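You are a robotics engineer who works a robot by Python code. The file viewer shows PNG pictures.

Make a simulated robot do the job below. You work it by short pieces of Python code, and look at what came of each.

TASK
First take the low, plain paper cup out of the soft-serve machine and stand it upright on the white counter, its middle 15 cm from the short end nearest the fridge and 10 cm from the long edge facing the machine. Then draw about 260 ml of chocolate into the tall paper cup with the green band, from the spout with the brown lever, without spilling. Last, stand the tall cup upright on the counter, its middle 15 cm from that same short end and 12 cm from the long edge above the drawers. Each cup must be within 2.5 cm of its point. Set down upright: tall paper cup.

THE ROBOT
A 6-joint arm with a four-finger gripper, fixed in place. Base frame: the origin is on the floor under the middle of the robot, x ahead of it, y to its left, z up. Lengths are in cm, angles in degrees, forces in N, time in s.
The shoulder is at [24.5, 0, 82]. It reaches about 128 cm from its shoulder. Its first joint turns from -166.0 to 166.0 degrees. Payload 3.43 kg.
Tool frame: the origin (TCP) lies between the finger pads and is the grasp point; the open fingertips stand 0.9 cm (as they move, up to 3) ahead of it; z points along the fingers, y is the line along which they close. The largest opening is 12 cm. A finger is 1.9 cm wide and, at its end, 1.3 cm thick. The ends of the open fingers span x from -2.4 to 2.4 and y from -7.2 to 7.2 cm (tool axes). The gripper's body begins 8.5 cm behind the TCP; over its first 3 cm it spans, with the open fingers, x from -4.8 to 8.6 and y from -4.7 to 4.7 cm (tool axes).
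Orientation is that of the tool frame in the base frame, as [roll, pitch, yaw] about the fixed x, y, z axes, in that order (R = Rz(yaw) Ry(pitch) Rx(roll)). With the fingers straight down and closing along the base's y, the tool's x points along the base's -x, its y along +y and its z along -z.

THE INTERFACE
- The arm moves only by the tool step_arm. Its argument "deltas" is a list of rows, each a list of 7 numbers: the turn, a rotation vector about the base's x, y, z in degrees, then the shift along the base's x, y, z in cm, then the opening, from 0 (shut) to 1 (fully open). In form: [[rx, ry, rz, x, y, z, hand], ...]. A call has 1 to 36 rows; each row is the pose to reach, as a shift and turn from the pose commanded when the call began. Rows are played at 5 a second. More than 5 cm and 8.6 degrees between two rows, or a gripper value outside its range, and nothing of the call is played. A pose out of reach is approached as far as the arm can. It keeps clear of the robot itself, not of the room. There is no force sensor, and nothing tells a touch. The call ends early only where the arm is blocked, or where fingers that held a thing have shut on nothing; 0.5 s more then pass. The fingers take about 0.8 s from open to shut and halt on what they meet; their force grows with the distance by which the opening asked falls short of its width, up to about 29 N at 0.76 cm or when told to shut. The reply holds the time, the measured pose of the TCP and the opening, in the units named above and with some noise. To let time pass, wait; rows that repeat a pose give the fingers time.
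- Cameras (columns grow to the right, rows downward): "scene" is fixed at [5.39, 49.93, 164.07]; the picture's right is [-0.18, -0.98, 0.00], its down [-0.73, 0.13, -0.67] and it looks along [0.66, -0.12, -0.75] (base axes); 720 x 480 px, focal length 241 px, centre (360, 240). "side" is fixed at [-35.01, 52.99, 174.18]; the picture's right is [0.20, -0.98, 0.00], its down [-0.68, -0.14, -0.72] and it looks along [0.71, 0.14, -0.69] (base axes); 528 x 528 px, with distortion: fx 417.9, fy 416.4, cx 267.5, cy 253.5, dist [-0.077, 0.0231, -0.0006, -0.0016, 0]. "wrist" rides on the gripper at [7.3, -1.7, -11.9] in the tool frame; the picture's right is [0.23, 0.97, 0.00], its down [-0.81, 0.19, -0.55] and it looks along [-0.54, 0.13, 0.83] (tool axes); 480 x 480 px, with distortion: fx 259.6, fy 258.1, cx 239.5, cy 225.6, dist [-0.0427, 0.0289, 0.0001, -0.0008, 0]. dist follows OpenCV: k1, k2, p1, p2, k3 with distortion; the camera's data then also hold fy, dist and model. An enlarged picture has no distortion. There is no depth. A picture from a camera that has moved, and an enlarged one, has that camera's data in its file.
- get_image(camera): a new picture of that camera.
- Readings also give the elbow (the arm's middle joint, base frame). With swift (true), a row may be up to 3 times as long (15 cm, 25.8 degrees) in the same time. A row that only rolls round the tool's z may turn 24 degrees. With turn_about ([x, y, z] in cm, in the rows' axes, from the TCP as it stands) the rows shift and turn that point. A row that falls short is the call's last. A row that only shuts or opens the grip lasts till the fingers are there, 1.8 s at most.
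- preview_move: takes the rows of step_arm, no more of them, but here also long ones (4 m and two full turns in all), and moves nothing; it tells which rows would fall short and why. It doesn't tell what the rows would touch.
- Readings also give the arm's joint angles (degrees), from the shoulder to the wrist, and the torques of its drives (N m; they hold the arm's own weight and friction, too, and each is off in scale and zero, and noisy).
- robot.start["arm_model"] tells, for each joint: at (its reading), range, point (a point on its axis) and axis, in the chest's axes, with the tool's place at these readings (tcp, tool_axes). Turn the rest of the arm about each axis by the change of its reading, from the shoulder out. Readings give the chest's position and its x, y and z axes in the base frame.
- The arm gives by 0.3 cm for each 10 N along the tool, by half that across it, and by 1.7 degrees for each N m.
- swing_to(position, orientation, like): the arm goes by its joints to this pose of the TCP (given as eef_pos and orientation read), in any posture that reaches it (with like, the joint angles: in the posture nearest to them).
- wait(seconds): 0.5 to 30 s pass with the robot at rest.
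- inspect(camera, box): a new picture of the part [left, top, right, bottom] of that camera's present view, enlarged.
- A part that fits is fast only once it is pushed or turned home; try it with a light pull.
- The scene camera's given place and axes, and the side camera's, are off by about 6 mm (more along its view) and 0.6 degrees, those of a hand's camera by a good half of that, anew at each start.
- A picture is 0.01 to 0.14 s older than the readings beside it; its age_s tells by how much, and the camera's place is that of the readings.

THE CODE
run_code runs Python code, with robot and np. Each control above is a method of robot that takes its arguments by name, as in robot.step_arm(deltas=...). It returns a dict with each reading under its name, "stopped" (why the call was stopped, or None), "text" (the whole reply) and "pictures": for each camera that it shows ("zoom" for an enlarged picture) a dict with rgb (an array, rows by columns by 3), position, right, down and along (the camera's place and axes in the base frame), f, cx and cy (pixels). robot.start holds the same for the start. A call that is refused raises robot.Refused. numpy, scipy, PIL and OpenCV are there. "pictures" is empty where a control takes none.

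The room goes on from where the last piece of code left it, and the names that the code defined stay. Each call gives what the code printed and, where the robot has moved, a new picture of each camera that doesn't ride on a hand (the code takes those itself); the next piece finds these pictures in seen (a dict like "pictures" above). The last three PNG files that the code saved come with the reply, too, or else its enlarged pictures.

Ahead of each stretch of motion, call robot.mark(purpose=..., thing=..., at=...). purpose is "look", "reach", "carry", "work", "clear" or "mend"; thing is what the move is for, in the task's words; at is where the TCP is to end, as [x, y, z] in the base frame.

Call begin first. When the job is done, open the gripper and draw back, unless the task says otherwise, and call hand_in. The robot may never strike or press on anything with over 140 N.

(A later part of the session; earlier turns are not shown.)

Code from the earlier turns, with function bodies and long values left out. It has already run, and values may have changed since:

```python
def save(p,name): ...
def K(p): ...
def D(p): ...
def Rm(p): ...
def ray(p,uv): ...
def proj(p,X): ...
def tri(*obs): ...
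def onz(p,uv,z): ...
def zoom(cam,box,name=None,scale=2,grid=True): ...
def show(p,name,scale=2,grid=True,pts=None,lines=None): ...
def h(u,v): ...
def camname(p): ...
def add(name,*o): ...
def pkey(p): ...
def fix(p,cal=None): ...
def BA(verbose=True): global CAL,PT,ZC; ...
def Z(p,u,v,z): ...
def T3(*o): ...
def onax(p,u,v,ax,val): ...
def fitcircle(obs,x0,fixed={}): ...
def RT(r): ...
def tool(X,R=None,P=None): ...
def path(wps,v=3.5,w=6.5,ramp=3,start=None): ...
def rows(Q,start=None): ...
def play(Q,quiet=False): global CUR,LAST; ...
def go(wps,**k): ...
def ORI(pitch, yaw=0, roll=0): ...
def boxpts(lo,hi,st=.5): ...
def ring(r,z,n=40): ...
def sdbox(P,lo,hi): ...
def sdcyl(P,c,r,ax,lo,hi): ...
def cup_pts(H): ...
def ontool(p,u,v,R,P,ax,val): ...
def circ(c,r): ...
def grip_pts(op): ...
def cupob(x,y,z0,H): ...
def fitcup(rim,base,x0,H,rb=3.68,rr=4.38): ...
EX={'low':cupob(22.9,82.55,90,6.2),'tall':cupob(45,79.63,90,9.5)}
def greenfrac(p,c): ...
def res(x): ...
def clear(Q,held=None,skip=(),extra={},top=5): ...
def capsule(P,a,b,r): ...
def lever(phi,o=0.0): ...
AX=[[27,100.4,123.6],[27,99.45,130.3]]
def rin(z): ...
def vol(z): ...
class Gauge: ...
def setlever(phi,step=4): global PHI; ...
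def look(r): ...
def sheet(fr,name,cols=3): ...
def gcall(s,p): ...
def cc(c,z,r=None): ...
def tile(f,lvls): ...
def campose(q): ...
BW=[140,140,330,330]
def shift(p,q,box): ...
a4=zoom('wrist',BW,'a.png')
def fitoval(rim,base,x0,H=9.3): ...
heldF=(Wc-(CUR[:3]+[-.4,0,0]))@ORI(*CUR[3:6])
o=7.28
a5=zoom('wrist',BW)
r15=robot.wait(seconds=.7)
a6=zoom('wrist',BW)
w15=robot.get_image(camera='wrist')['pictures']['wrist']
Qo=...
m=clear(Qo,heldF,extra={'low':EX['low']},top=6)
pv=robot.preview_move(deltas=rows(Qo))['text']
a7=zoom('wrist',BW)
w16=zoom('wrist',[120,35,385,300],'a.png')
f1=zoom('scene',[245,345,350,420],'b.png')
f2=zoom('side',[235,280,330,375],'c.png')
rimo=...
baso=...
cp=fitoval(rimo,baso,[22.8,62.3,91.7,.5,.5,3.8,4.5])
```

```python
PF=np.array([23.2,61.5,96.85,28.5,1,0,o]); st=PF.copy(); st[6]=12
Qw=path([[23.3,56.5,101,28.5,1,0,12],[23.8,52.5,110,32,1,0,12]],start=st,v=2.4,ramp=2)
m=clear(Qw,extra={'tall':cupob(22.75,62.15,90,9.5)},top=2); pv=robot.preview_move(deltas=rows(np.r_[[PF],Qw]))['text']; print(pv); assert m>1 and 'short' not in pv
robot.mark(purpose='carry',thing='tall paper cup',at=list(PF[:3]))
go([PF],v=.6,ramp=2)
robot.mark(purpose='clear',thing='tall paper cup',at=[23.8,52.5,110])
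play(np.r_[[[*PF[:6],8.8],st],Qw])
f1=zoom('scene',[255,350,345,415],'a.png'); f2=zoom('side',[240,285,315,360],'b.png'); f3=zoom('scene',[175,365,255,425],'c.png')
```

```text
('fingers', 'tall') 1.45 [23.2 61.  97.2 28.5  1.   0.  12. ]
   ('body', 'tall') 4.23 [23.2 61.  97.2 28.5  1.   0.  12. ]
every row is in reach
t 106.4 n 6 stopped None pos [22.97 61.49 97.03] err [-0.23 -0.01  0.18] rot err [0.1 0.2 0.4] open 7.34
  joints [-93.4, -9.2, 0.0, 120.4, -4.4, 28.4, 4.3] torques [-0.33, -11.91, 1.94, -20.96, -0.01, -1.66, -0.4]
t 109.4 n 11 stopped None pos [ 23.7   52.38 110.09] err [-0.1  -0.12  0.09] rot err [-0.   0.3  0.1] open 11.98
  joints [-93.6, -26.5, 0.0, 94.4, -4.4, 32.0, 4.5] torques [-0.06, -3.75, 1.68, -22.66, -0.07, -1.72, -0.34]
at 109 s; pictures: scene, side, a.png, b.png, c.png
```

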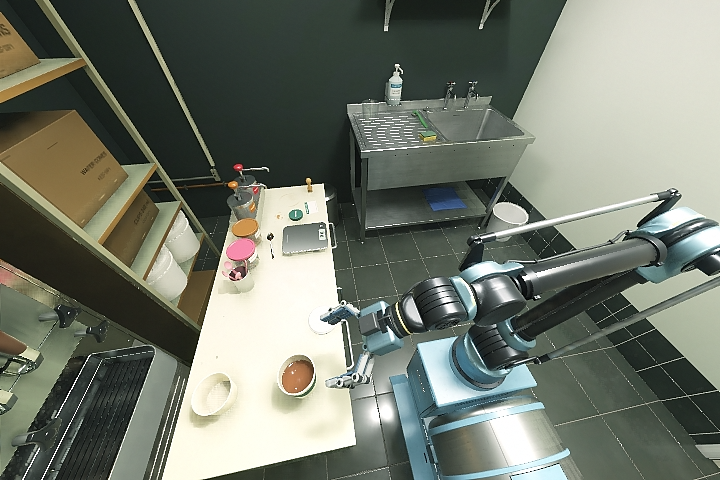

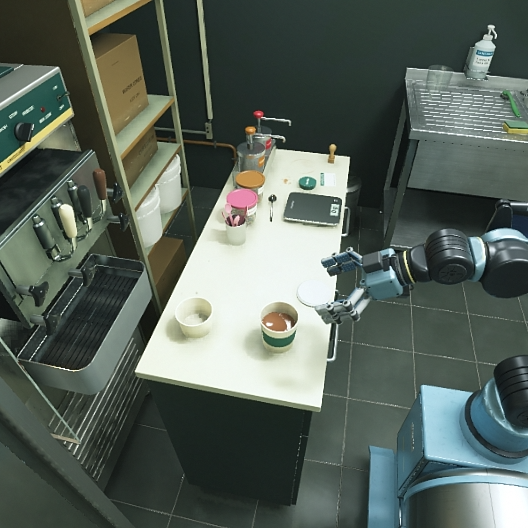

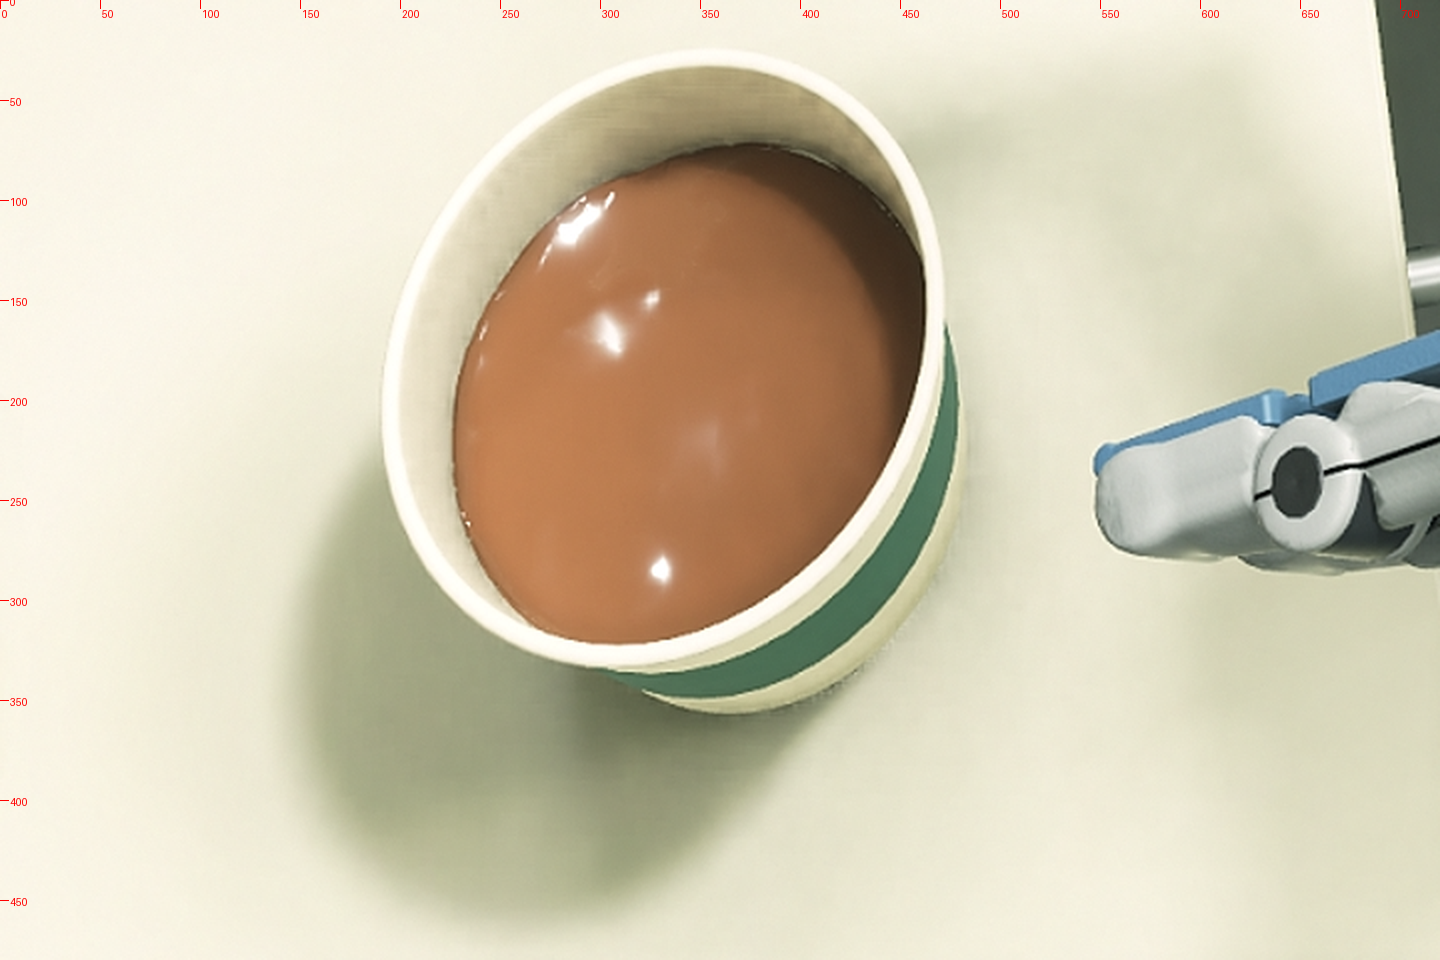

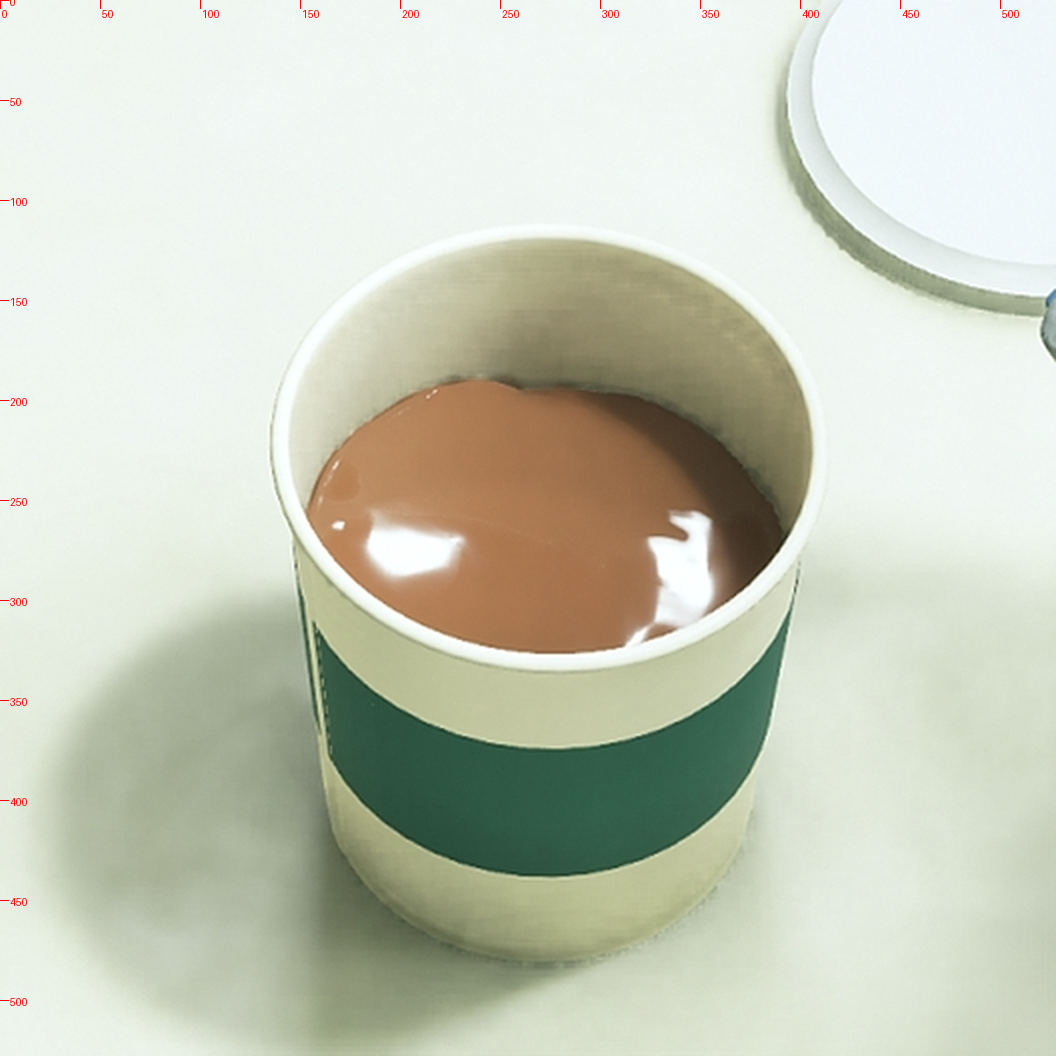

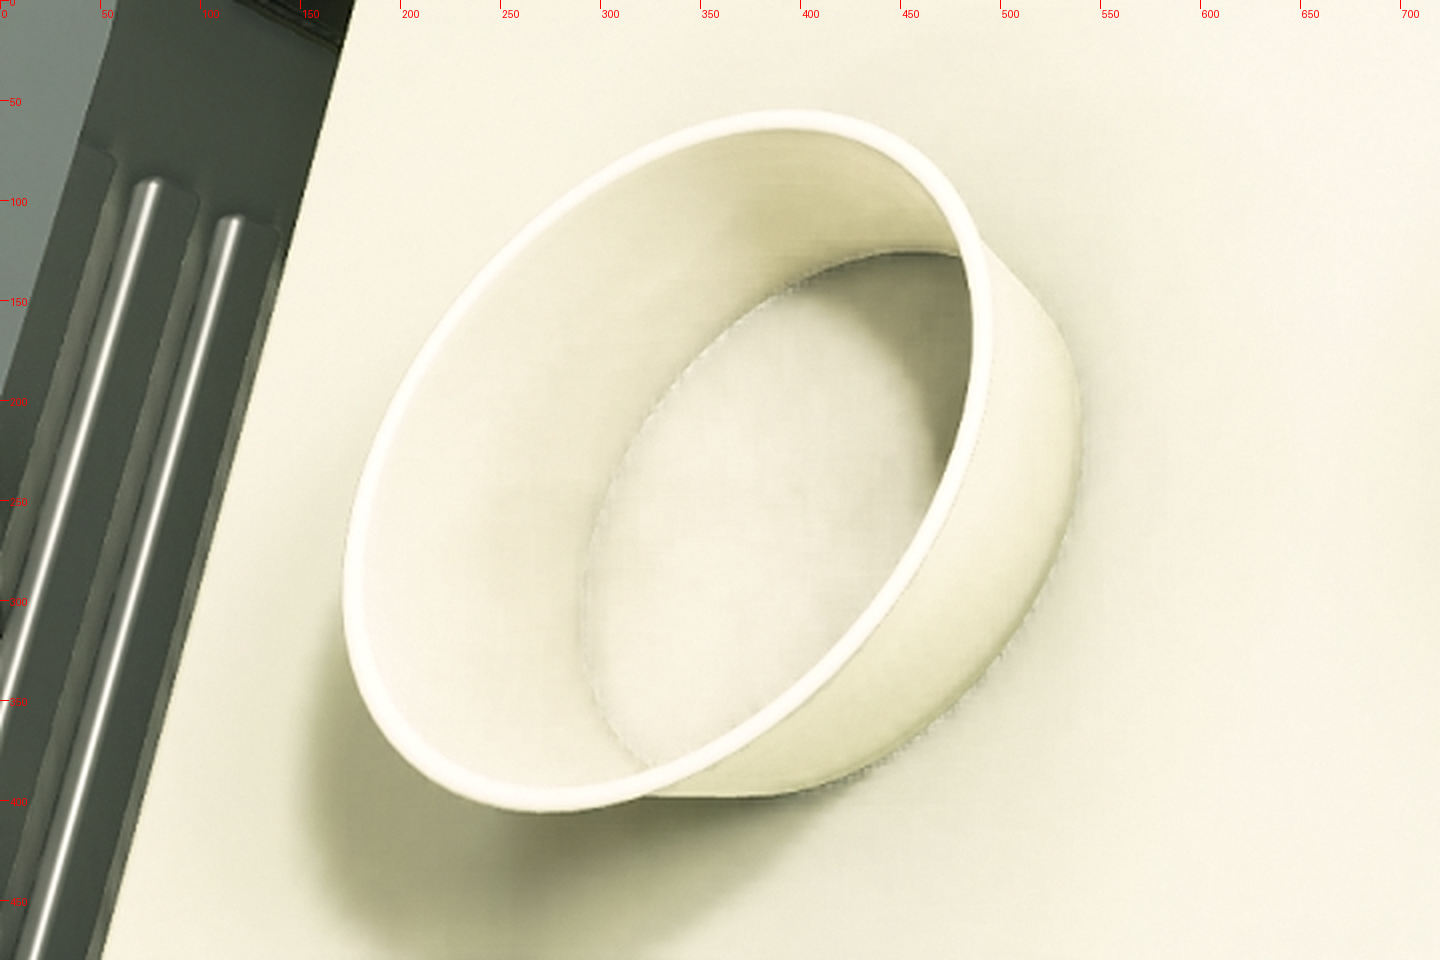

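```python
ob2=[(f1,[(391,400),(415,280),(490,160),(600,80),(710,57),(820,90),(900,180),(936,300),(910,440),(840,560),(730,638),(620,654),(520,630),(430,540)]),(f2,[(280,440),(310,345),(400,267),(550,232),(690,268),(785,350),(820,455),(785,565),(690,637),(560,662),(420,635),(320,555)])]
c,e=fitcircle(ob2,[22.8,62,99,4.4]); print('tall',c,e,'from end',round(c[0]-7.8,1),'from drawer edge',round(c[1]-50.1,1))
lc,e=fitcircle([(f3,[(350,590),(375,700),(450,775),(550,799),(660,778),(790,700),(900,570),(968,430),(984,320),(790,119),(600,185),(450,320)])],[22,82,96,4.4],{2:96.03}); print('low',lc,'from end',round(lc[0]-7.8,1),'from machine edge',round(92.55-lc[1],1))
from scipy.optimize import brentq
Ls=[]
for k,(p,L) in enumerate([(f1,[(455,400),(480,315),(520,245),(580,193),(650,166),(720,146),(790,150)]),(f2,[(325,478),(370,420),(440,383),(490,379),(540,390),(620,393),(690,417),(750,472)])]):
    ci=fitcircle([ob2[k]],[22.8,62,99,4.4],{2:99.3})[0]
    for u,v in L:
        o_,d=ray(fix(p),h(u,v)); fz=lambda z:np.linalg.norm((o_+d*(90+z-o_[2])/d[2])[:2]-ci[:2])-rin(z)
        try: Ls.append(brentq(fz,2,8))
        except ValueError: Ls.append(np.nan)
print(np.round(Ls,2),np.nanmean(Ls),vol(np.nanmean(Ls)))
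z=zoom('side',[0,130,180,400],'a.png')
w=robot.get_image(camera='wrist')['pictures']['wrist']; show(fix(w),'b.png',lines=[AX])
z=zoom('side',[130,100,370,420],'c.png')
```

```text
tall [22.82 62.05 99.31  4.35] 0.05 from end 15.0 from drawer edge 11.9
low [22.87 82.58 96.03  4.35] from end 15.1 from machine edge 10.0
[6.55 6.52 6.56 6.28 5.72 5.76 5.76 6.23 6.34 6.26 6.02 5.63 5.83 5.98 5.95] 6.091877815503933 253.55125269607592
at 109 s; pictures: a.png, b.png, c.png
```

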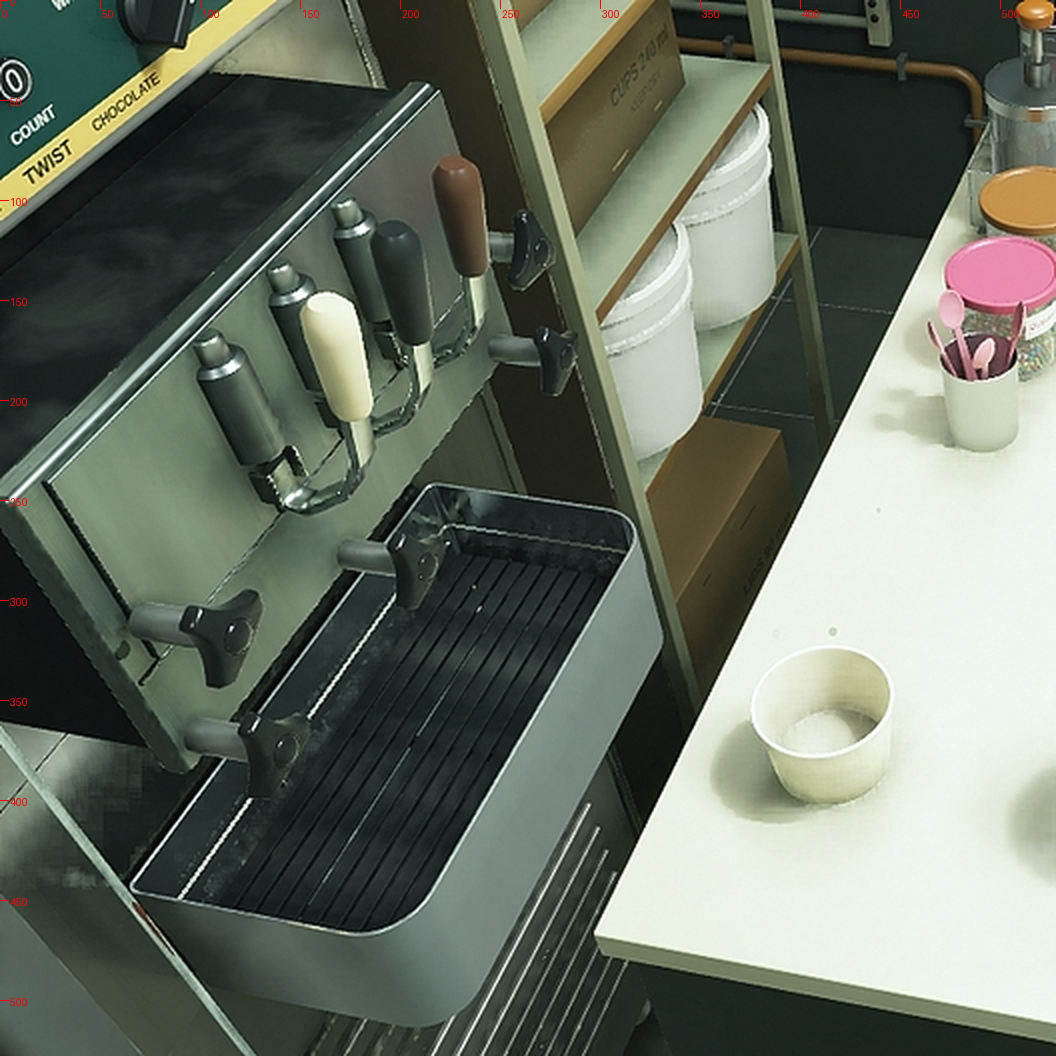

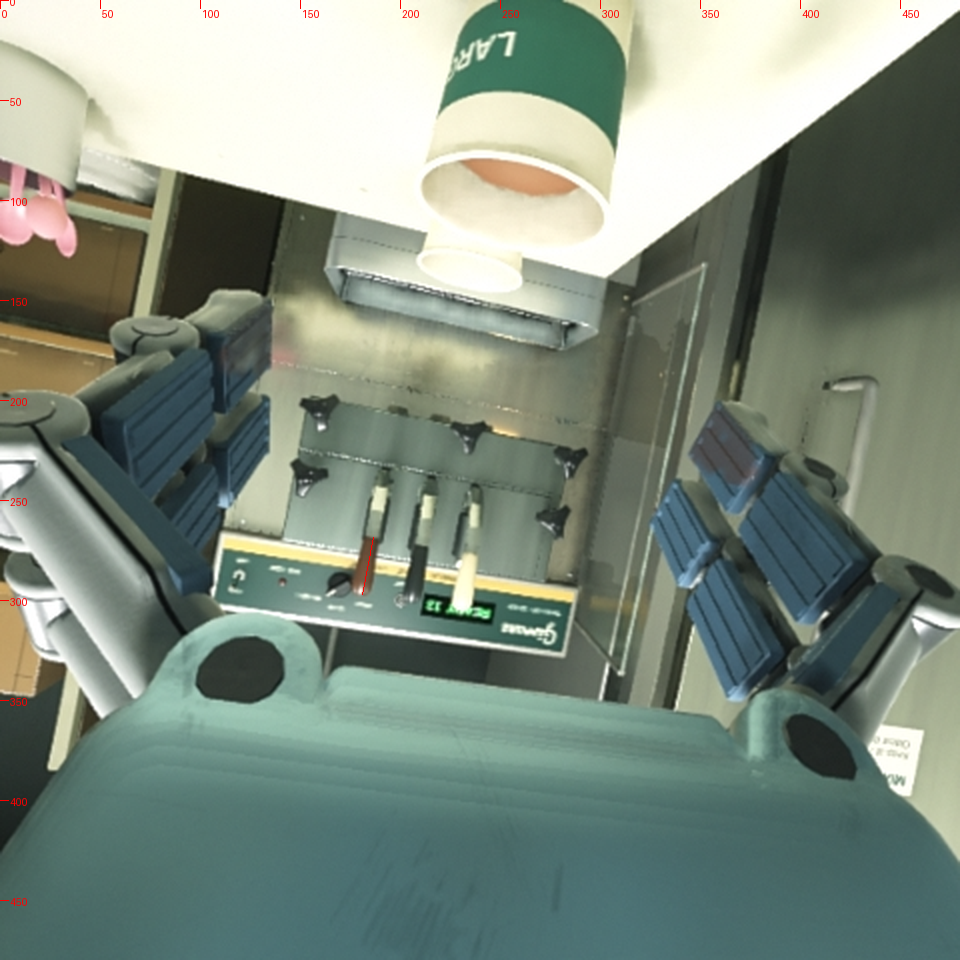

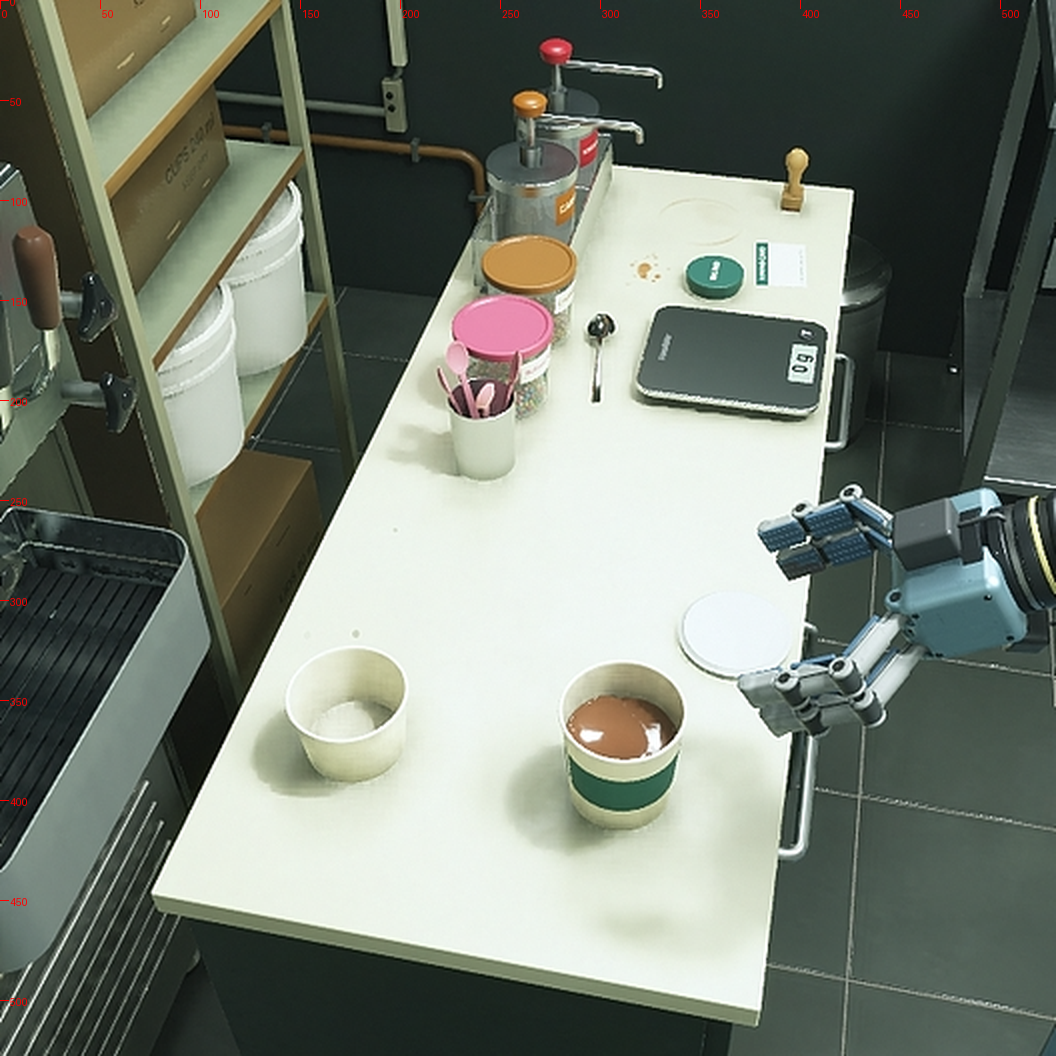

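Request:
hand_in()

```text
Handed in.
```

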